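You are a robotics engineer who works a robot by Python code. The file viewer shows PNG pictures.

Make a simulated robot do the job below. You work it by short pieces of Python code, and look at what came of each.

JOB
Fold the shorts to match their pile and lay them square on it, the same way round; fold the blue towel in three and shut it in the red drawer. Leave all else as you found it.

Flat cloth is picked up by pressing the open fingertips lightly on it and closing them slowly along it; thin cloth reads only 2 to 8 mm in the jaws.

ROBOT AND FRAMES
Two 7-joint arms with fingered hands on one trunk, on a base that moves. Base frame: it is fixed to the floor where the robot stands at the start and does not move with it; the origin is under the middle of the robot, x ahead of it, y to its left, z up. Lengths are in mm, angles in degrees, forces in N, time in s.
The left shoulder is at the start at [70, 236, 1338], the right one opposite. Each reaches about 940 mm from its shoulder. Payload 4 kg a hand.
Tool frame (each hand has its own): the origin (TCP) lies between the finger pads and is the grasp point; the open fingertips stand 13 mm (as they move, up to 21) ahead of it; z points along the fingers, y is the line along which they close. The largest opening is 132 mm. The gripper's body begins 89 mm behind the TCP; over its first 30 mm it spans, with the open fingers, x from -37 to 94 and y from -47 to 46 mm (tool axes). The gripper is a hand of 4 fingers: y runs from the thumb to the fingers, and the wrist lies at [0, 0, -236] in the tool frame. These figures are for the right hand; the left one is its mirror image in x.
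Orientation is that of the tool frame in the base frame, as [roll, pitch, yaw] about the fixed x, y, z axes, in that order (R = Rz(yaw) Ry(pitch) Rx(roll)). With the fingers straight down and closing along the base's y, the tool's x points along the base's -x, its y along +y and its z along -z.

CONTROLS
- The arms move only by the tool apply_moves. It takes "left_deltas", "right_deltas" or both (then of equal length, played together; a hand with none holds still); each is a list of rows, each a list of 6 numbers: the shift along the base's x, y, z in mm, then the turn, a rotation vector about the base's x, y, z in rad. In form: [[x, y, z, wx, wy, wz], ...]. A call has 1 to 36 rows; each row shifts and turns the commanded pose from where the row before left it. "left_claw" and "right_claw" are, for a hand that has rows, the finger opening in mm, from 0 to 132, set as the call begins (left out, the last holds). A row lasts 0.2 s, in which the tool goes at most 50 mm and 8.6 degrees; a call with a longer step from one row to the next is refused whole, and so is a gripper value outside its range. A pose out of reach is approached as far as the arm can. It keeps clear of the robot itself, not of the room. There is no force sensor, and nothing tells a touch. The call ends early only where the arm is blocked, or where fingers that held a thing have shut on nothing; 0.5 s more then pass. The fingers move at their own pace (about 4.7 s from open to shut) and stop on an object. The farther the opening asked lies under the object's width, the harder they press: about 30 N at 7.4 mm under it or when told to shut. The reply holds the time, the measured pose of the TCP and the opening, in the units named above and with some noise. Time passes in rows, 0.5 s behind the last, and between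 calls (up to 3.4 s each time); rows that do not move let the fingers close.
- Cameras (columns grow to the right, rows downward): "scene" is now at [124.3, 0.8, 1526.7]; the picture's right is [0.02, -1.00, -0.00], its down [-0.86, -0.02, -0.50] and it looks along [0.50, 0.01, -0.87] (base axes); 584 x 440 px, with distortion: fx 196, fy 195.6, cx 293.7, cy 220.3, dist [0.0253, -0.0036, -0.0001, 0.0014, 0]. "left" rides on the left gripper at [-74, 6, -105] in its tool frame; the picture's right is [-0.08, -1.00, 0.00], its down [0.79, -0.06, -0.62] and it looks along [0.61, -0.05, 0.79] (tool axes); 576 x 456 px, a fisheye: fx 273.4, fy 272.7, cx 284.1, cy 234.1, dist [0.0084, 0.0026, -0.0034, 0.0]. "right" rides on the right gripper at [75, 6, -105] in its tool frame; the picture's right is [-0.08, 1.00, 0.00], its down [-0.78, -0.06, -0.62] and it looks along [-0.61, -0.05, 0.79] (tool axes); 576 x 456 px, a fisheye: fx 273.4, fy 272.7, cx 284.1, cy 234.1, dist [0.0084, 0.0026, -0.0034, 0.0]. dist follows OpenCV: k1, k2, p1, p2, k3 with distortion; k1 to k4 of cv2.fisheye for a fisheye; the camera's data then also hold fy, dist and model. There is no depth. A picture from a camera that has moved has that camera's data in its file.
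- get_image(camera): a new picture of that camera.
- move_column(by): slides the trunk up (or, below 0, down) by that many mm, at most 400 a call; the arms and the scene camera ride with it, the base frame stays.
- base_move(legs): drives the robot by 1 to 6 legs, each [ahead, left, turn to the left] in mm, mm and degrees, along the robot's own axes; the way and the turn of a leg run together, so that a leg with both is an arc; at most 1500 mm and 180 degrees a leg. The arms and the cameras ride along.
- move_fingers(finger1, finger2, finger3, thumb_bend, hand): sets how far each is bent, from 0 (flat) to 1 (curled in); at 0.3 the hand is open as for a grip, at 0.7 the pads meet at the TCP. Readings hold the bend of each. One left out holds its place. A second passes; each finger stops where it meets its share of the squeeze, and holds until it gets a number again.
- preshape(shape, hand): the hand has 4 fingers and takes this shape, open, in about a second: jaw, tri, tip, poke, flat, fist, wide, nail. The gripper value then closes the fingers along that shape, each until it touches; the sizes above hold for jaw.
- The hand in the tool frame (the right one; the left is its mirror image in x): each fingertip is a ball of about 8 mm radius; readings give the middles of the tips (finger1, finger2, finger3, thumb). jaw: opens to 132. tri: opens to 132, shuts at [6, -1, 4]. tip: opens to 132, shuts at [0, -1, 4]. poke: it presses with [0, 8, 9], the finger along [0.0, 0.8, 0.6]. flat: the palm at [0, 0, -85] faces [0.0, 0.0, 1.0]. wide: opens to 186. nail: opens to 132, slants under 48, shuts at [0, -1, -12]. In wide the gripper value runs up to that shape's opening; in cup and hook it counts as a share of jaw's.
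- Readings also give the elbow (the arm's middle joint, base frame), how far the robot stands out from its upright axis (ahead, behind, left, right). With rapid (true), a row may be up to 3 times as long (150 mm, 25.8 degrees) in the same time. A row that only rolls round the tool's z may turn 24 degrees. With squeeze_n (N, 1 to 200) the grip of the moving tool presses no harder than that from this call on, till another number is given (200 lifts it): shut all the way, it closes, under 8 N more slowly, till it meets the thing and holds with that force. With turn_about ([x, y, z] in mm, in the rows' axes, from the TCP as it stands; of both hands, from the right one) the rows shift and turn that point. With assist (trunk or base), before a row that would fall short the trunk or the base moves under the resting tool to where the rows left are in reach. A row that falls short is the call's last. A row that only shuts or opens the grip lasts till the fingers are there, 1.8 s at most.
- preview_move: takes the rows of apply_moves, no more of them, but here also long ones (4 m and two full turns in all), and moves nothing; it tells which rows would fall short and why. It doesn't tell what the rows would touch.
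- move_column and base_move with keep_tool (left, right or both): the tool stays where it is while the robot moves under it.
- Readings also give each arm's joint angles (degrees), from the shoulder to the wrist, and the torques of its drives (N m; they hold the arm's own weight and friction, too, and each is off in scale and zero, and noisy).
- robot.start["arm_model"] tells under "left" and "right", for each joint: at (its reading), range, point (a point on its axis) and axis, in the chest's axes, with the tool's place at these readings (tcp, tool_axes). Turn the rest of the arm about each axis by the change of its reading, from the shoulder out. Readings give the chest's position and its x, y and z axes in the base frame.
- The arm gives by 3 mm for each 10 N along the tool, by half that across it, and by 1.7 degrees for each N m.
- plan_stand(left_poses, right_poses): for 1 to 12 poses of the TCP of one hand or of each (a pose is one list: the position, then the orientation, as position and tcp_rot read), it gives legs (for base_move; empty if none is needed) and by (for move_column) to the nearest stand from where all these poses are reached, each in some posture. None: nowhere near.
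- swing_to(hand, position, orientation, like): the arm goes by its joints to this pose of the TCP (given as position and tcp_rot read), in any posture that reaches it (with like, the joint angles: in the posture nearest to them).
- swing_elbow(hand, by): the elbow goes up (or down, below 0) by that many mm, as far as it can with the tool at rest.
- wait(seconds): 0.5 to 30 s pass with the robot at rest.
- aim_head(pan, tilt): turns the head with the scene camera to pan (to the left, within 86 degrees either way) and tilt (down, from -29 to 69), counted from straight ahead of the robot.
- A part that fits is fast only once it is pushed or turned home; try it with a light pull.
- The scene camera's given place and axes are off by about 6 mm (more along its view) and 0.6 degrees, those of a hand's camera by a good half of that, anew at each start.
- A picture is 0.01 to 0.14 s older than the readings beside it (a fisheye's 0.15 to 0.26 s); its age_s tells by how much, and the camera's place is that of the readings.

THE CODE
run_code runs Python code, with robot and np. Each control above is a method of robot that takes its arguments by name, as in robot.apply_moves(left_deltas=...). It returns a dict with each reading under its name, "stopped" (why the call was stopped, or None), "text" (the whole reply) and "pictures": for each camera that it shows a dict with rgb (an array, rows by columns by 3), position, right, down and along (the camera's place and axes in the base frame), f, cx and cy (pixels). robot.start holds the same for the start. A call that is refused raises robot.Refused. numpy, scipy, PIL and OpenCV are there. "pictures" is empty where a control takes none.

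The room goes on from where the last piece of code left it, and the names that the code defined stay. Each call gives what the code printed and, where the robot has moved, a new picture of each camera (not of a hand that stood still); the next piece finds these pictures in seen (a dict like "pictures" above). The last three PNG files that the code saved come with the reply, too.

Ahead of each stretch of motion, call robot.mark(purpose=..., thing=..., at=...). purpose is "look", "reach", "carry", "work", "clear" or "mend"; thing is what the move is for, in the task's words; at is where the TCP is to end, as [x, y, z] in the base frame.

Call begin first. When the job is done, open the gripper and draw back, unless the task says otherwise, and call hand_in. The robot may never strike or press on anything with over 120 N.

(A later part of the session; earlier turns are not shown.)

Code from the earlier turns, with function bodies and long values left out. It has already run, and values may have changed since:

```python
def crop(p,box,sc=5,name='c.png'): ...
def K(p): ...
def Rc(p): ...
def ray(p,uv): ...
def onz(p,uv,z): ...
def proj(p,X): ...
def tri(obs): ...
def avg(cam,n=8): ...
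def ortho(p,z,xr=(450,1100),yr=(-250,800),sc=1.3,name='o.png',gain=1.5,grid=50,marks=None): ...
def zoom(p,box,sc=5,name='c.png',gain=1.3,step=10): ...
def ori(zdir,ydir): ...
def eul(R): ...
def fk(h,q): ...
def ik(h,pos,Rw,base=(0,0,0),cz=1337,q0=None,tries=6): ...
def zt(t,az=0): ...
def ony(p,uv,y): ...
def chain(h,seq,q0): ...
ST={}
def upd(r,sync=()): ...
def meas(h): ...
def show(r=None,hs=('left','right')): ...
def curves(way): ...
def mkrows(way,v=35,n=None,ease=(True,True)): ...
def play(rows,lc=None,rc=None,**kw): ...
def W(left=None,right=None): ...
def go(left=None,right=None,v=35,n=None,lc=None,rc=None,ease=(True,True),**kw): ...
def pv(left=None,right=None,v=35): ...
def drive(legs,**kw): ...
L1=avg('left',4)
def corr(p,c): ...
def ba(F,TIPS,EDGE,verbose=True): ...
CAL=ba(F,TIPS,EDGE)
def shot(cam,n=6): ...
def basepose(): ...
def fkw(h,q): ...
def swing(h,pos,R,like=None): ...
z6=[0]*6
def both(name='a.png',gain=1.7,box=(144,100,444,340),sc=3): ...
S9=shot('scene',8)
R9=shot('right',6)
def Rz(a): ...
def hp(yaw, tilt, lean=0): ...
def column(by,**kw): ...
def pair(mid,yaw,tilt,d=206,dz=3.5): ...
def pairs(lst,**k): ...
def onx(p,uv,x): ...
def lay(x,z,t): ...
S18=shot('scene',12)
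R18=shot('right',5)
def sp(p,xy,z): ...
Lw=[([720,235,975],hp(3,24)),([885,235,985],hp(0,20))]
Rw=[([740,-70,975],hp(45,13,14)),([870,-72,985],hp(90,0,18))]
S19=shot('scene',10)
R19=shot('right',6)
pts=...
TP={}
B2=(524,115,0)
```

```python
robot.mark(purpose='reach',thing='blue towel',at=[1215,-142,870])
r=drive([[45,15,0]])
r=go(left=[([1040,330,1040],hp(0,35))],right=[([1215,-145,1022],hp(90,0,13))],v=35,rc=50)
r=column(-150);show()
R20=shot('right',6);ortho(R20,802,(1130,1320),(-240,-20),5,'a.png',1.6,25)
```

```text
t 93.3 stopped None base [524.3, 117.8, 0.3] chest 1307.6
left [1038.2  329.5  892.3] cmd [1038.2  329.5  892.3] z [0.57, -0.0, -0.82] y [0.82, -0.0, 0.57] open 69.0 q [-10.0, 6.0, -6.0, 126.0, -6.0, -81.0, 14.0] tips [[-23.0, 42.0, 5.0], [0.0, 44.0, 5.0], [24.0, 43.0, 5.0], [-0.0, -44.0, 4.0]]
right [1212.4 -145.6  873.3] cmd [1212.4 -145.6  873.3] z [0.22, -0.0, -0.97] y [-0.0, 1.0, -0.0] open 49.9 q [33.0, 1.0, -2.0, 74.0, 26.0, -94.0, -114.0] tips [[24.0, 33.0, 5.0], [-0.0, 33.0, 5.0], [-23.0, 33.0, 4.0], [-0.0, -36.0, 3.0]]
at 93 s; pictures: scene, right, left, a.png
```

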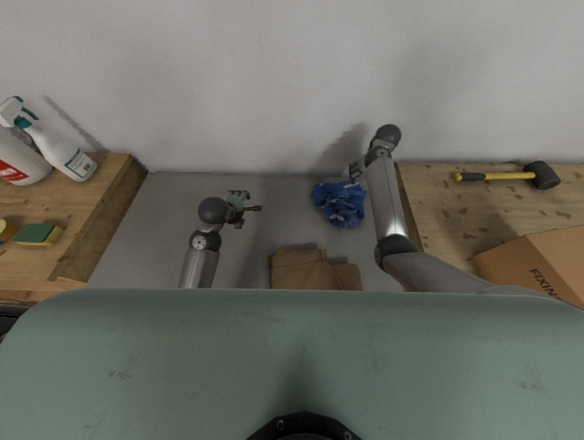

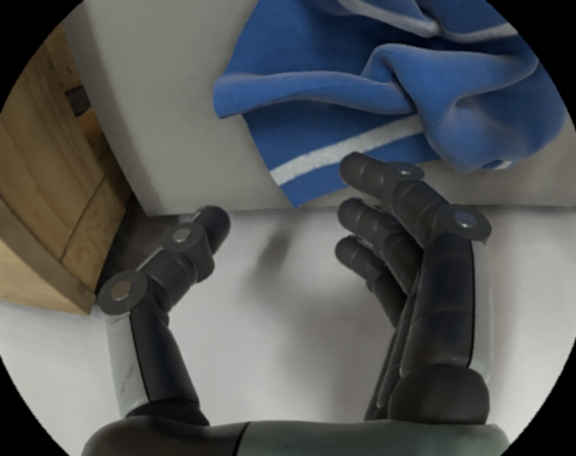

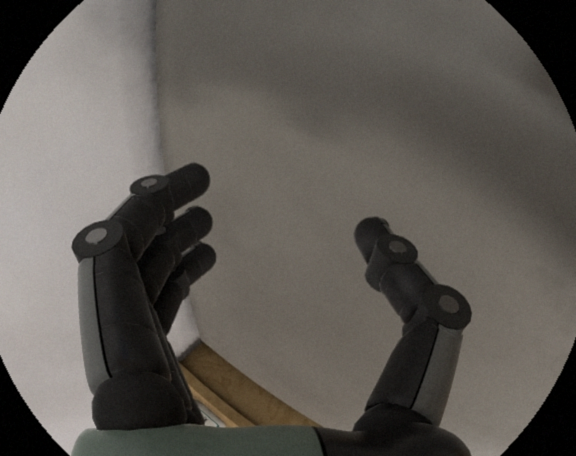

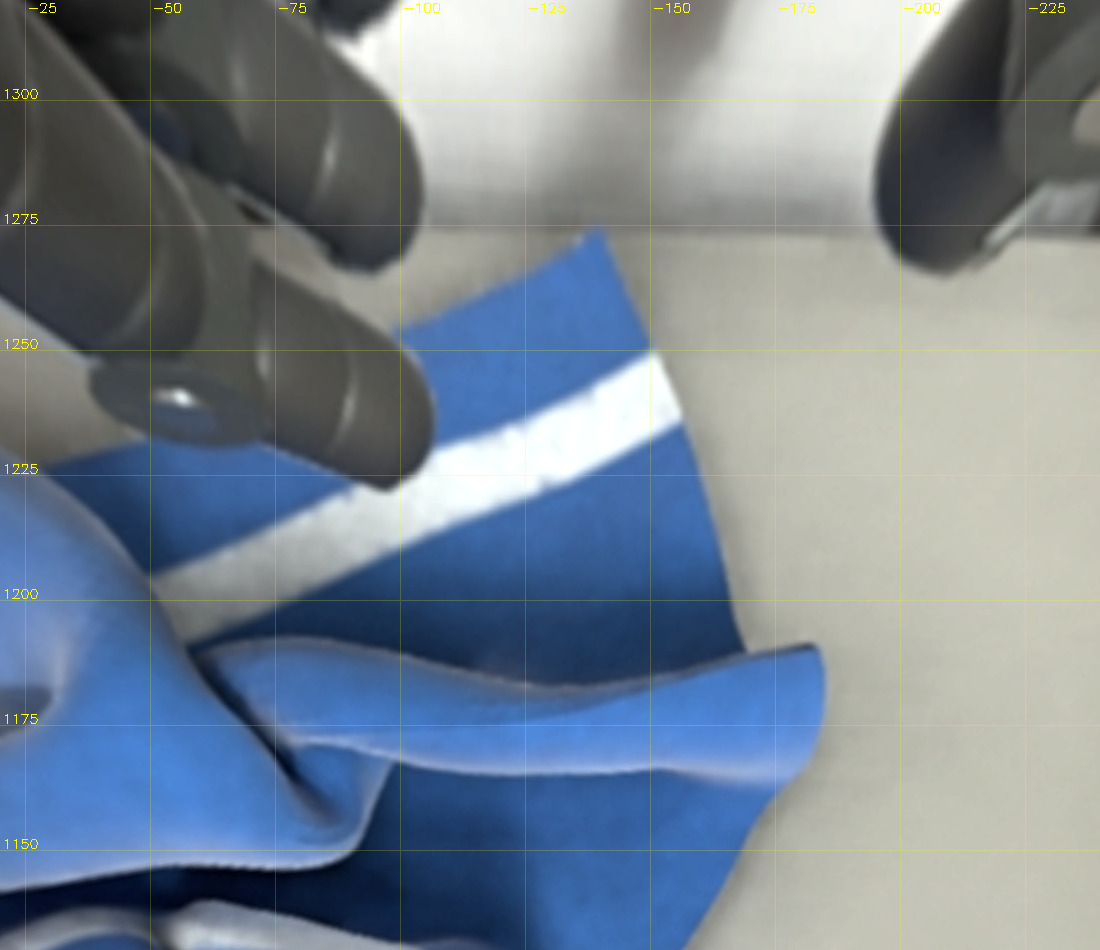

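```python
robot.mark(purpose='reach',thing='blue towel',at=[1236,-150,812])
r=go(right=[([1230,-150,840],hp(93,0,4)),([1236,-150,811],hp(95,0,1.5))],v=16);show(hs=['right']);print(ST['right_joint torques'])
```

```text
t 95.2 stopped None base [524.2, 117.8, 0.3] chest 1307.9
right [1237.1 -149.3  815.5] cmd [1236. -150.  811.] z [0.03, 0.01, -1.0] y [-0.08, 1.0, 0.01] open 50.2 q [48.0, 0.0, 3.0, 39.0, 17.0, -86.0, -113.0] tips [[24.0, 33.0, 5.0], [-0.0, 33.0, 5.0], [-23.0, 33.0, 4.0], [-0.0, -36.0, 3.0]]
[26.31, -0.88, 0.69, 5.9, -0.14, 0.68, -0.07]
at 95 s; pictures: scene, right
```

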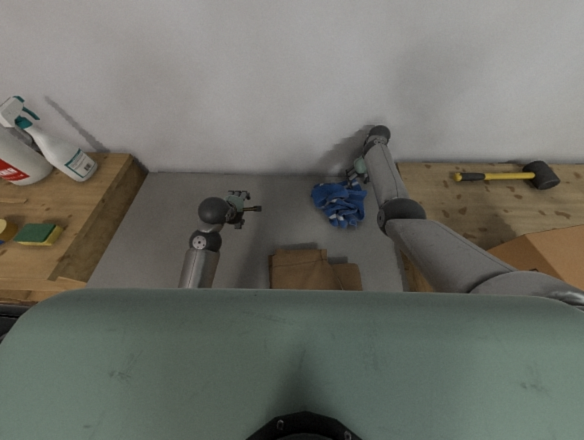

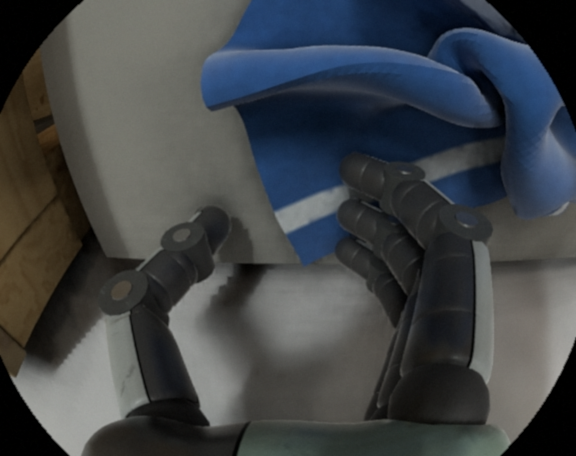

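```python
r=play({'right':[z6]*2},rc=0,squeeze_n=25);show(hs=['right'])
zoom(shot('right',3),(160,80,460,330),4,'a.png',1.8,20)
```

```text
t 99.2 stopped None base [524.3, 117.7, 0.3] chest 1307.4
right [1238.3 -150.7  815.2] cmd [1236. -150.  811.] z [0.03, 0.01, -1.0] y [-0.08, 1.0, 0.0] open 0.0 q [48.0, 0.0, 2.0, 40.0, 17.0, -86.0, -113.0] tips [[23.0, 3.0, 1.0], [-0.0, 16.0, 5.0], [-23.0, -12.0, -1.0], [-1.0, -2.0, 1.0]]
at 99 s; pictures: scene, right, a.png
```

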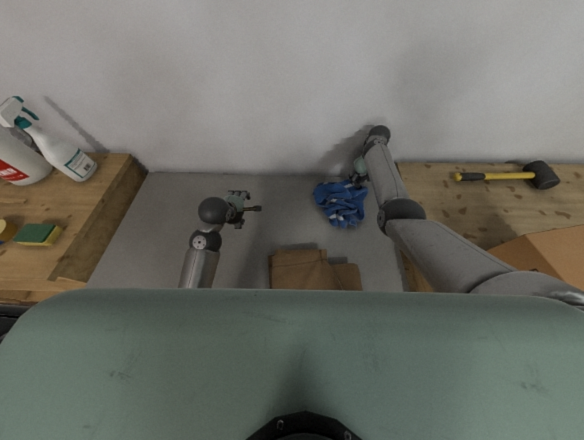

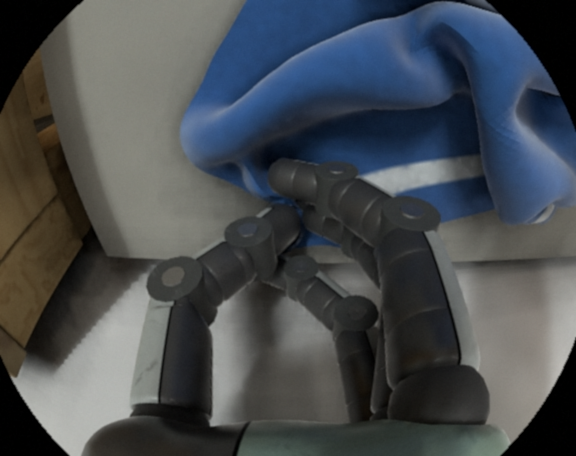

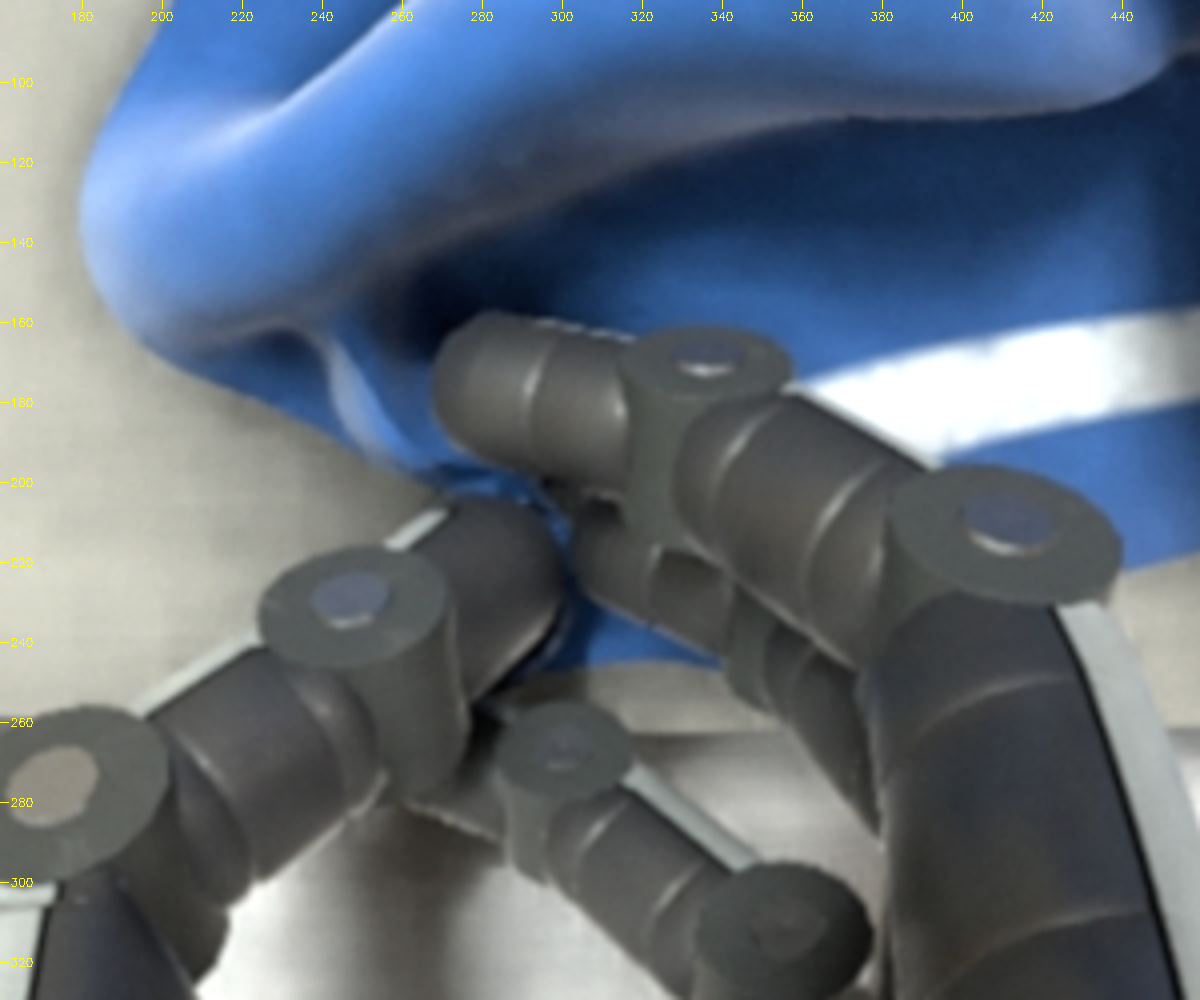

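```python
robot.mark(purpose='carry',thing='blue towel',at=[1228,-148,845])
r=go(right=[([1228,-148,845],hp(95,0,3))],v=14);show(hs=['right'])
zoom(shot('right',3),(160,80,460,330),4,'a.png',1.8,20)
```

```text
t 100.5 stopped None base [524.2, 117.8, 0.3] chest 1307.6
right [1228.7 -148.2  843.9] cmd [1228. -148.  845.] z [0.05, 0.01, -1.0] y [-0.08, 1.0, 0.0] open 0.0 q [43.0, 1.0, 0.0, 52.0, 19.0, -93.0, -114.0] tips [[22.0, -1.0, 0.0], [0.0, 17.0, 8.0], [-23.0, -12.0, -1.0], [0.0, 7.0, -3.0]]
at 100 s; pictures: scene, right, a.png
```

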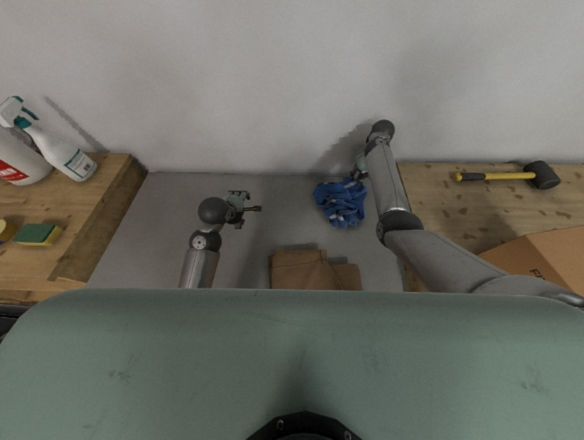

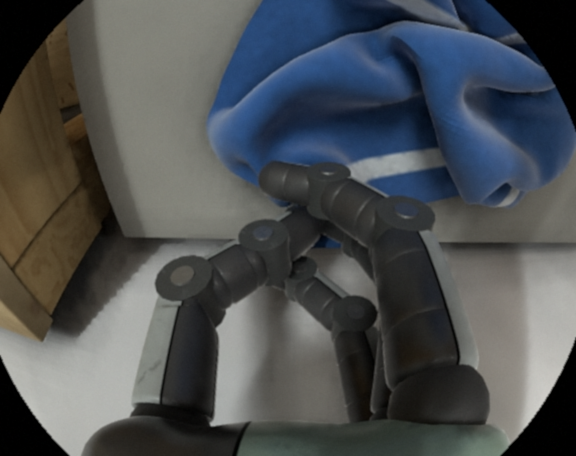

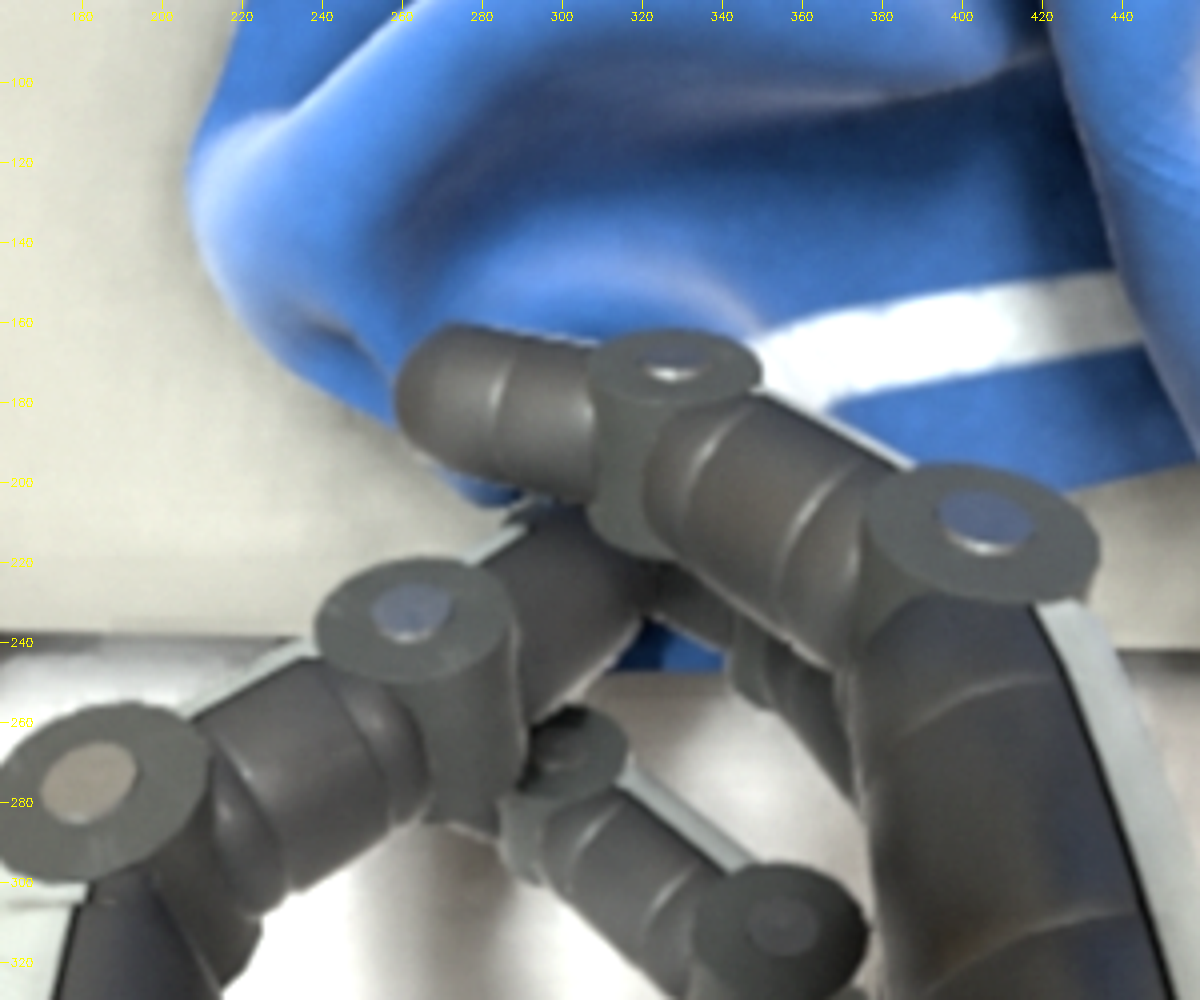

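```python
robot.mark(purpose='carry',thing='blue towel',at=[1228,-148,994])
r=column(150);show(hs=['right'])
zoom(shot('right',3),(130,0,490,300),3,'a.png',1.6,20)
```

```text
t 102.8 stopped None base [524.2, 117.8, 0.3] chest 1457.4
right [1228.7 -147.5  993.1] cmd [1228.7 -147.5  993.1] z [0.05, 0.01, -1.0] y [-0.08, 1.0, 0.0] open 0.0 q [44.0, 1.0, -0.0, 52.0, 21.0, -93.0, -116.0] tips [[23.0, -3.0, -0.0], [-1.0, 19.0, 7.0], [-23.0, -12.0, -1.0], [0.0, 8.0, -2.0]]
at 103 s; pictures: scene, right, left, a.png
```

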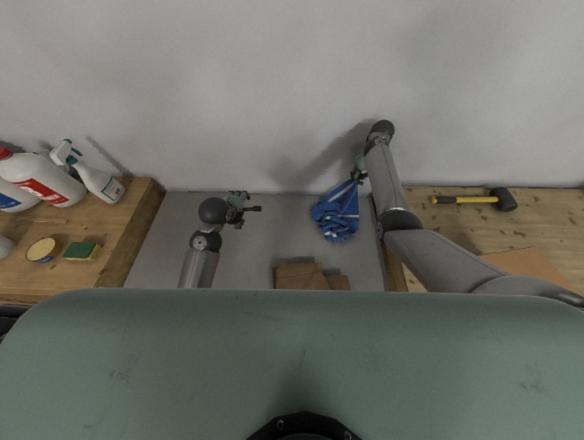

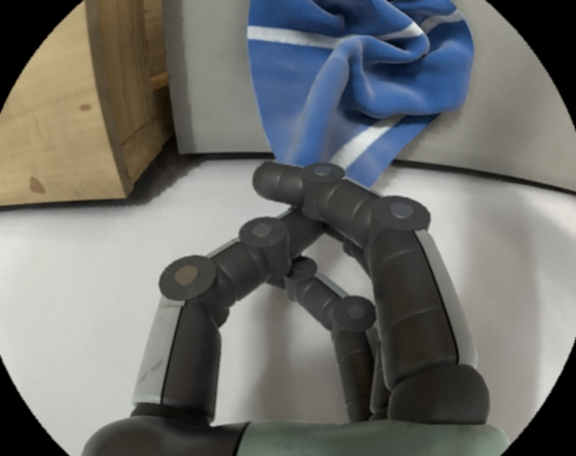

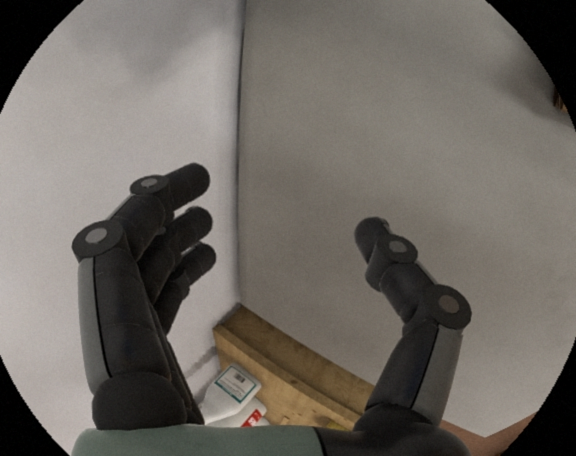

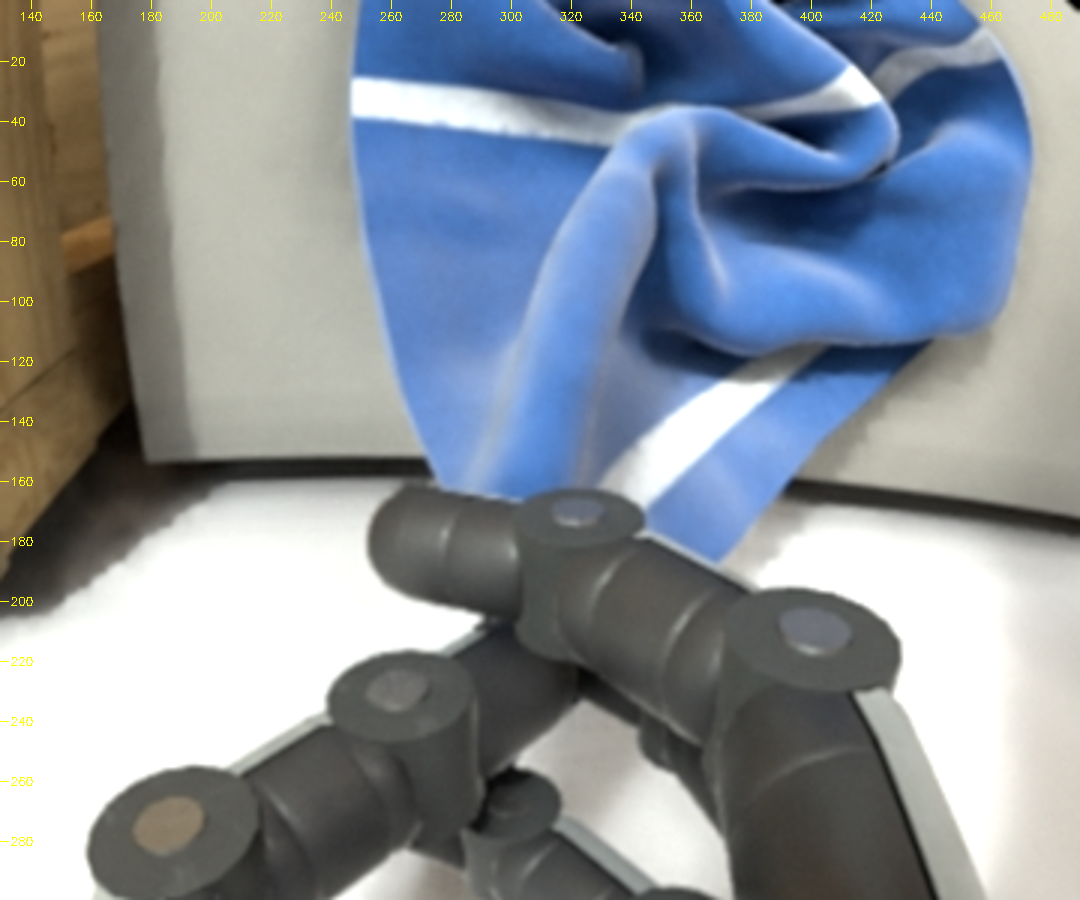

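```python
print('chair',onz(corr(L1,CAL['left']),[(530,290),(560,400)],0))
Rw=[([1195,-100,1120],hp(93,0,32)),([1160,-25,1310],hp(90,0,68))]
pv(right=Rw)
robot.mark(purpose='carry',thing='blue towel',at=[1030,360,1310])
r=go(right=Rw,v=30);show(hs=['right'])
S21=shot('scene',6);zoom(S21,(260,110,400,250),8,'a.png',1.7)
```

```text
chair [[ -984.3  1091.5     0. ]
 [-4576.   3626.2     0. ]]
12 rows: every row is in reach
right fingertips at the last pose, as now bent (base frame): [[1150.0, -29.0, 1291.0], [1166.0, -6.0, 1309.0], [1167.0, -38.0, 1334.0], [1158.0, -17.0, 1313.0]]
t 110.3 stopped None base [524.2, 117.8, 0.3] chest 1457.3
right [1160.7  -25.8 1310.8] cmd [1160.  -25. 1310.] z [0.93, -0.0, -0.37] y [-0.0, 1.0, -0.01] open 0.0 q [42.0, 37.0, -58.0, 128.0, 45.0, -83.0, -70.0] tips [[22.0, 7.0, 3.0], [-0.0, 13.0, 5.0], [-23.0, 2.0, 5.0], [0.0, -3.0, 2.0]]
at 110 s; pictures: scene, right, a.png
```

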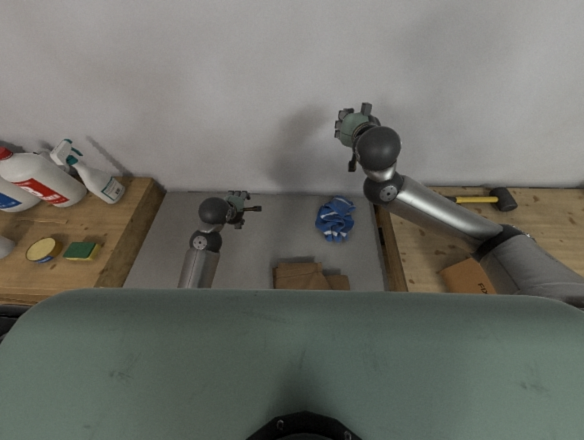

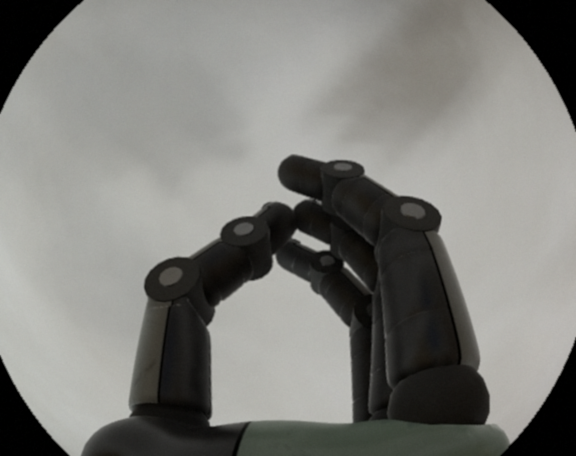

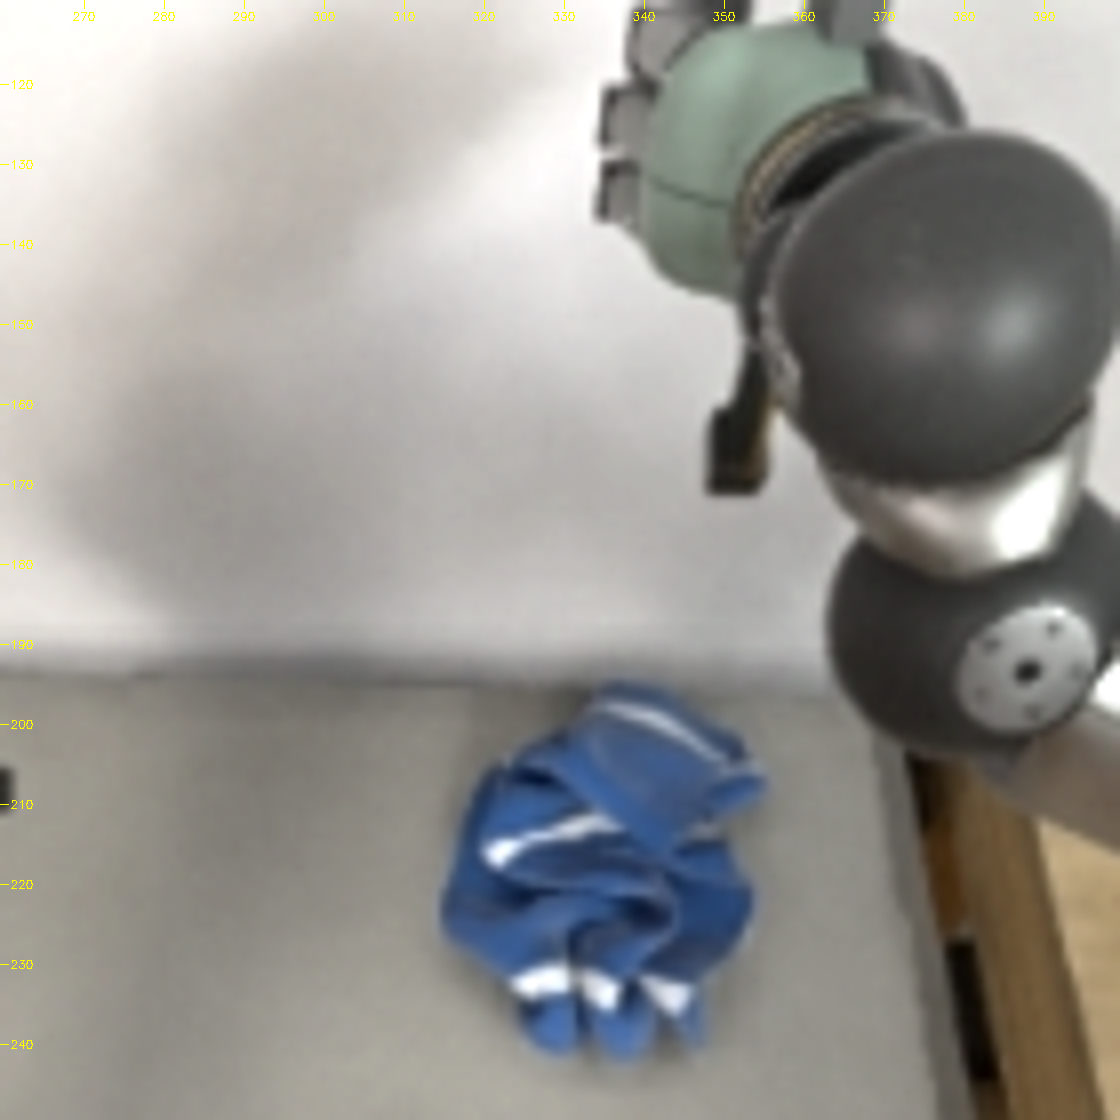

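```python
robot.mark(purpose='mend',thing='blue towel',at=[1110,-95,975])
r=go(right=[([1135,-60,1130],hp(90,0,42)),([1110,-95,975],hp(90,0,15))],v=42,rc=90);show(hs=['right'])
R22=shot('right',6);S22=shot('scene',8)
zoom(R22,(150,0,450,250),4,'a.png',1.5,20);ortho(R22,825,(980,1300),(-230,60),3.5,'b.png',1.5,25)
```

```text
t 112.8 stopped None base [524.2, 117.7, 0.3] chest 1458.1
right [1109.6  -94.4  976.2] cmd [1110.  -95.  975.] z [0.26, -0.0, -0.97] y [-0.01, 1.0, -0.0] open 88.9 q [13.0, 2.0, -12.0, 95.0, 33.0, -94.0, -111.0] tips [[23.0, 53.0, 5.0], [0.0, 52.0, 5.0], [-22.0, 54.0, 4.0], [0.0, -55.0, 5.0]]
at 113 s; pictures: scene, right, a.png, b.png
```

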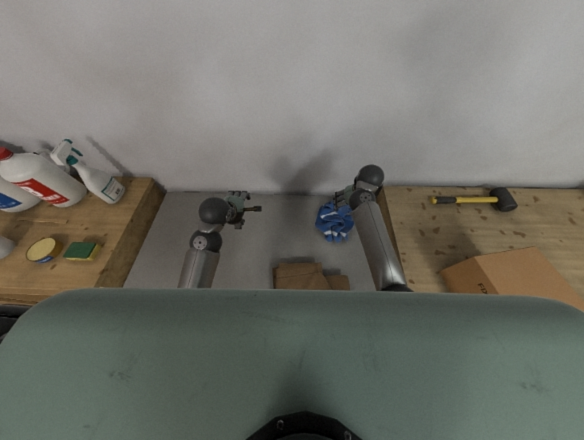

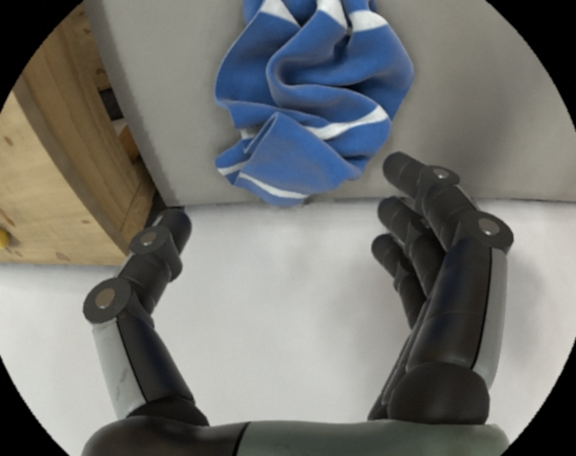

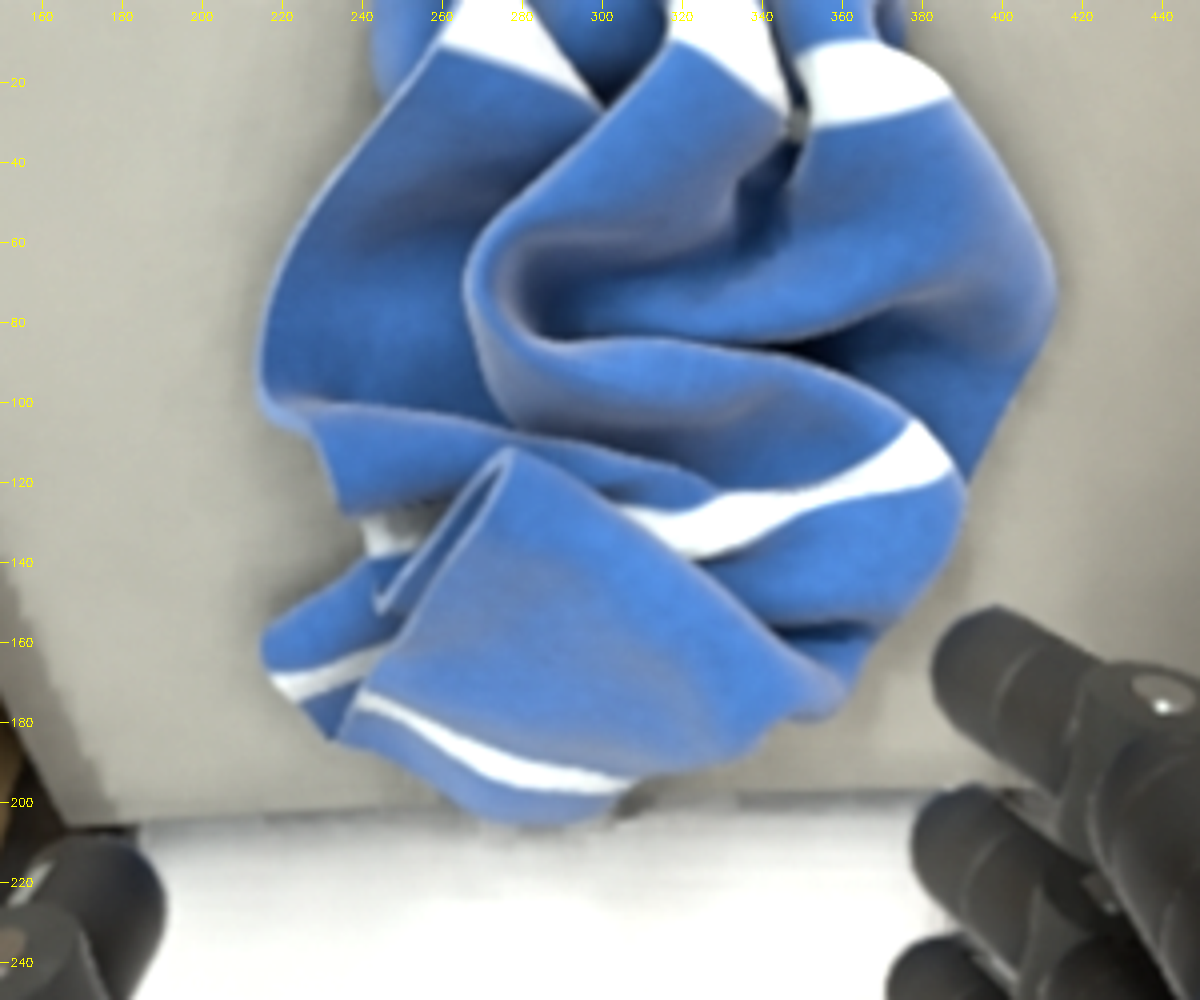

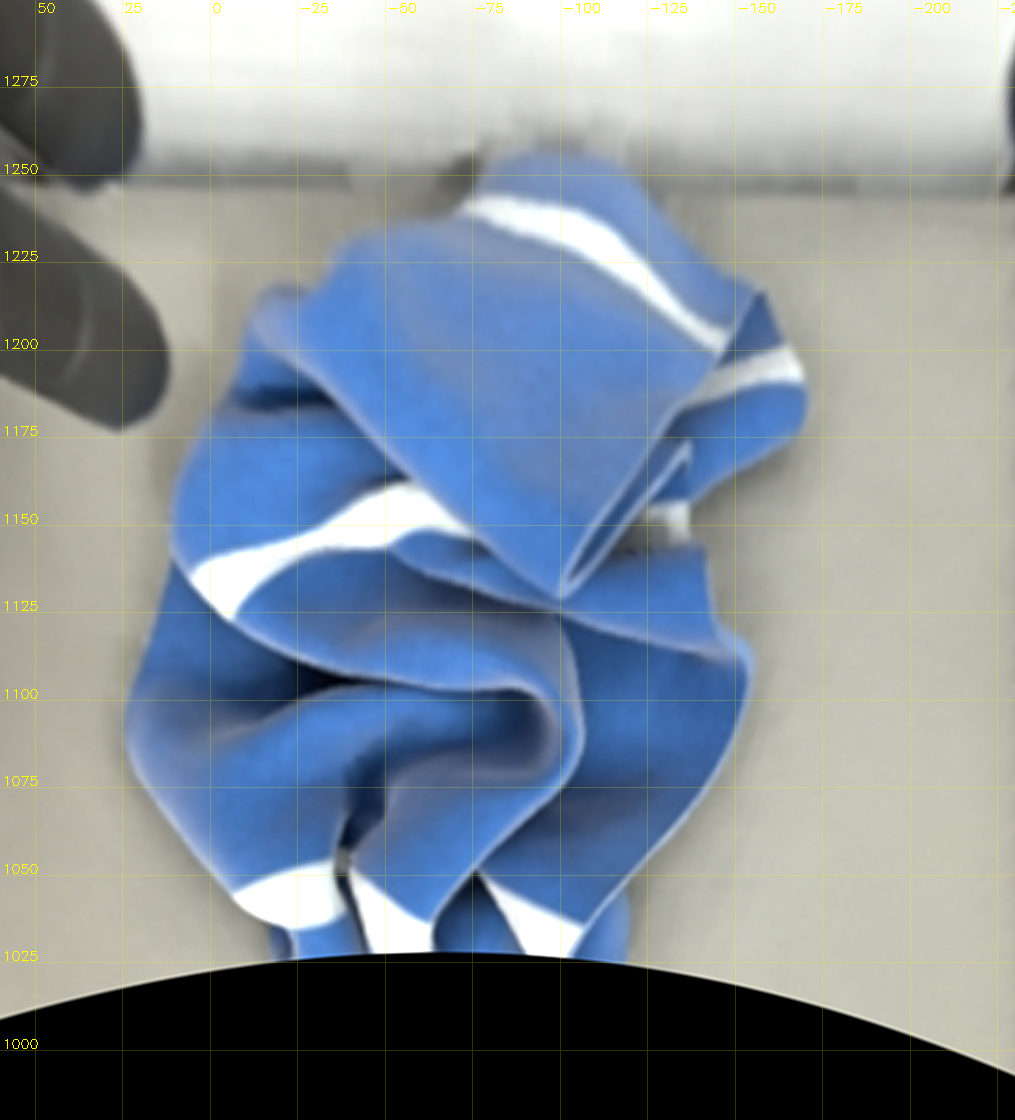

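```python
zoom(S21,(308,188,362,248),20,'a.png',1.6,5)
zoom(R22,(200,95,330,215),9,'b.png',1.5,10)
for k,v in {'fold tip':[(R22,(277,112)),(S21,(342.5,217))],'C1':[(R22,(236,184)),(S21,(352.5,204))],'stripe C1':[(R22,(240,174)),(S21,(350,205.7))],'low stripe':[(R22,(218,171)),(S21,(355,206.5))],
  'C3 stripe':[(R22,(259,10)),(S21,(346,232.5))],'edge':[(R22,(215,98)),(S21,(353.5,221))],'b2 stripe':[(R22,(387,24)),(S21,(323.5,231.5))]}.items(): print(k,*tri(v))
```

```text
fold tip [1123.7  -97.7  845.3] [array([2. , 4.1]), array([0.3, 0.8])]
C1 [1209.6 -153.2  834.9] [array([-2.3,  1.7]), array([-0.6,  0.3])]
stripe C1 [1226.  -153.7  796.6] [array([-0.7,  0.7]), array([-0.2,  0.1])]
low stripe [1251.9 -194.6  752.7] [array([-0.4,  0.1]), array([-0.1,  0. ])]
C3 stripe [1032.  -100.9  870.1] [array([4.9, 1.6]), array([0.7, 0.3])]
edge [1087.2 -137.2  879.3] [array([2.9, 0.2]), array([0.5, 0.1])]
b2 stripe [1048.2   -6.8  835.6] [array([3.8, 5.6]), array([0.6, 1. ])]
at 113 s; pictures: a.png, b.png
```

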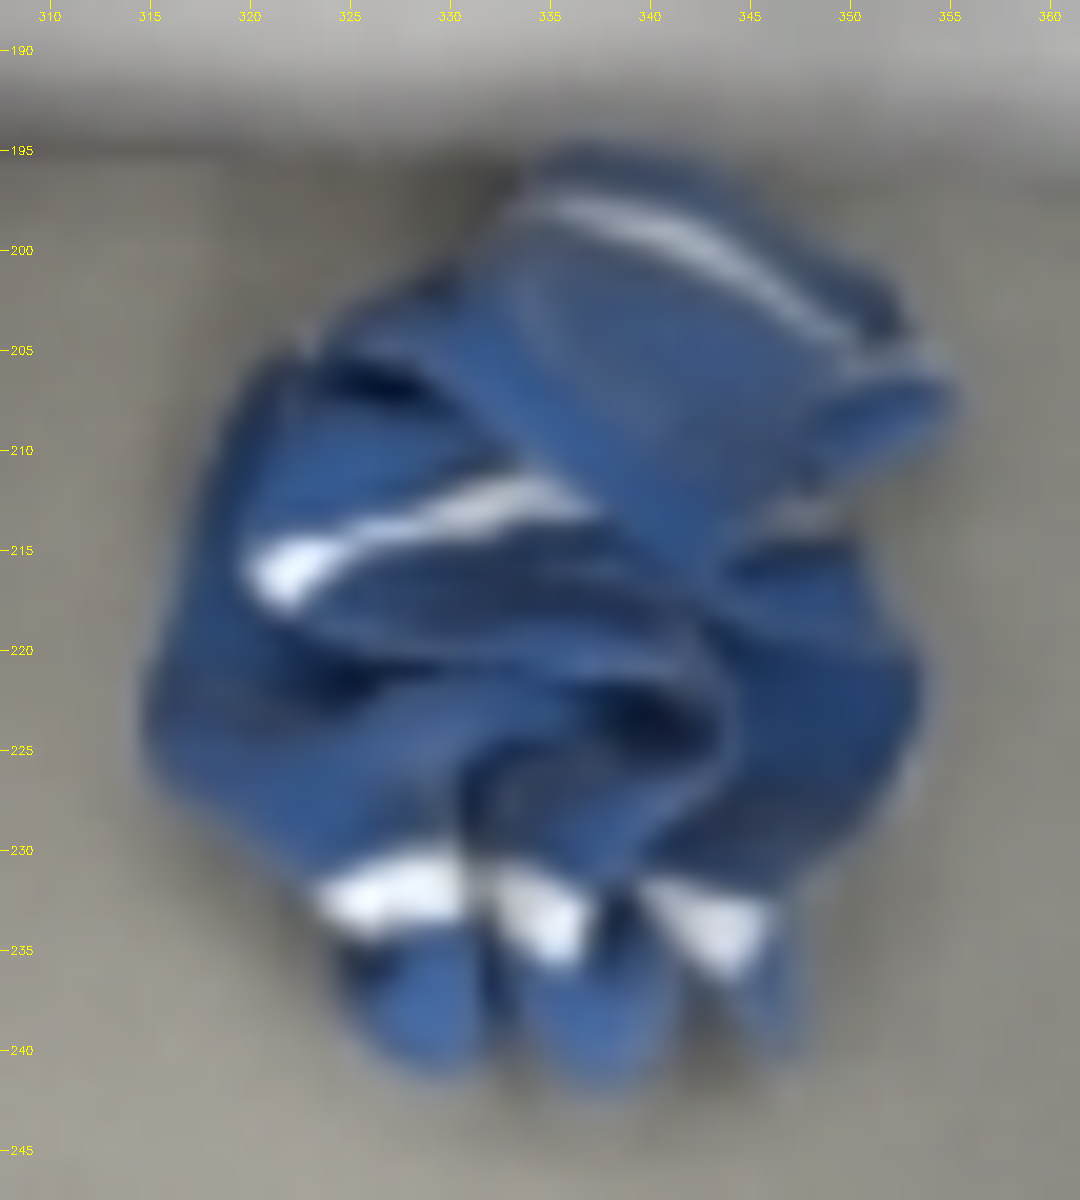

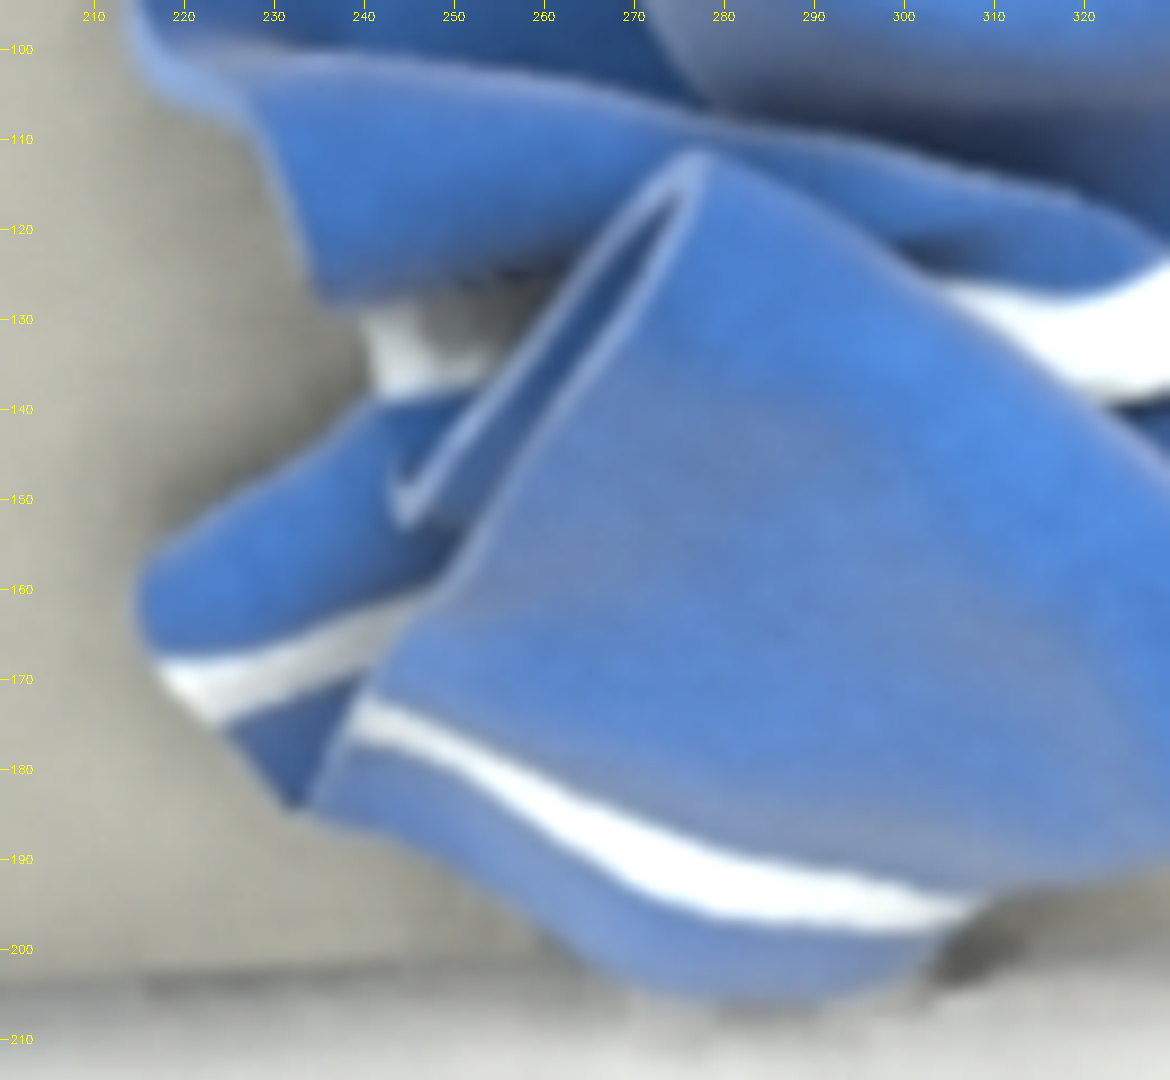

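```python
robot.mark(purpose='reach',thing='blue towel',at=[1015,-108,895])
r=go(right=[([1015,-108,895],hp(90,0,5))],v=35,rc=56);show(hs=['right'])
R23=shot('right',6)
zoom(R23,(200,70,420,270),5,'a.png',1.6,10);ortho(R23,820,(950,1150),(-200,20),5,'b.png',1.6,25)
```

```text
t 114.3 stopped None base [524.2, 117.7, 0.3] chest 1458.1
right [1013.8 -107.7  896. ] cmd [1015. -108.  895.] z [0.09, 0.0, -1.0] y [-0.01, 1.0, 0.0] open 54.6 q [2.0, 2.0, -10.0, 96.0, 31.0, -93.0, -112.0] tips [[23.0, 35.0, 5.0], [0.0, 35.0, 5.0], [-23.0, 35.0, 4.0], [0.0, -37.0, 4.0]]
at 114 s; pictures: scene, right, a.png, b.png
```

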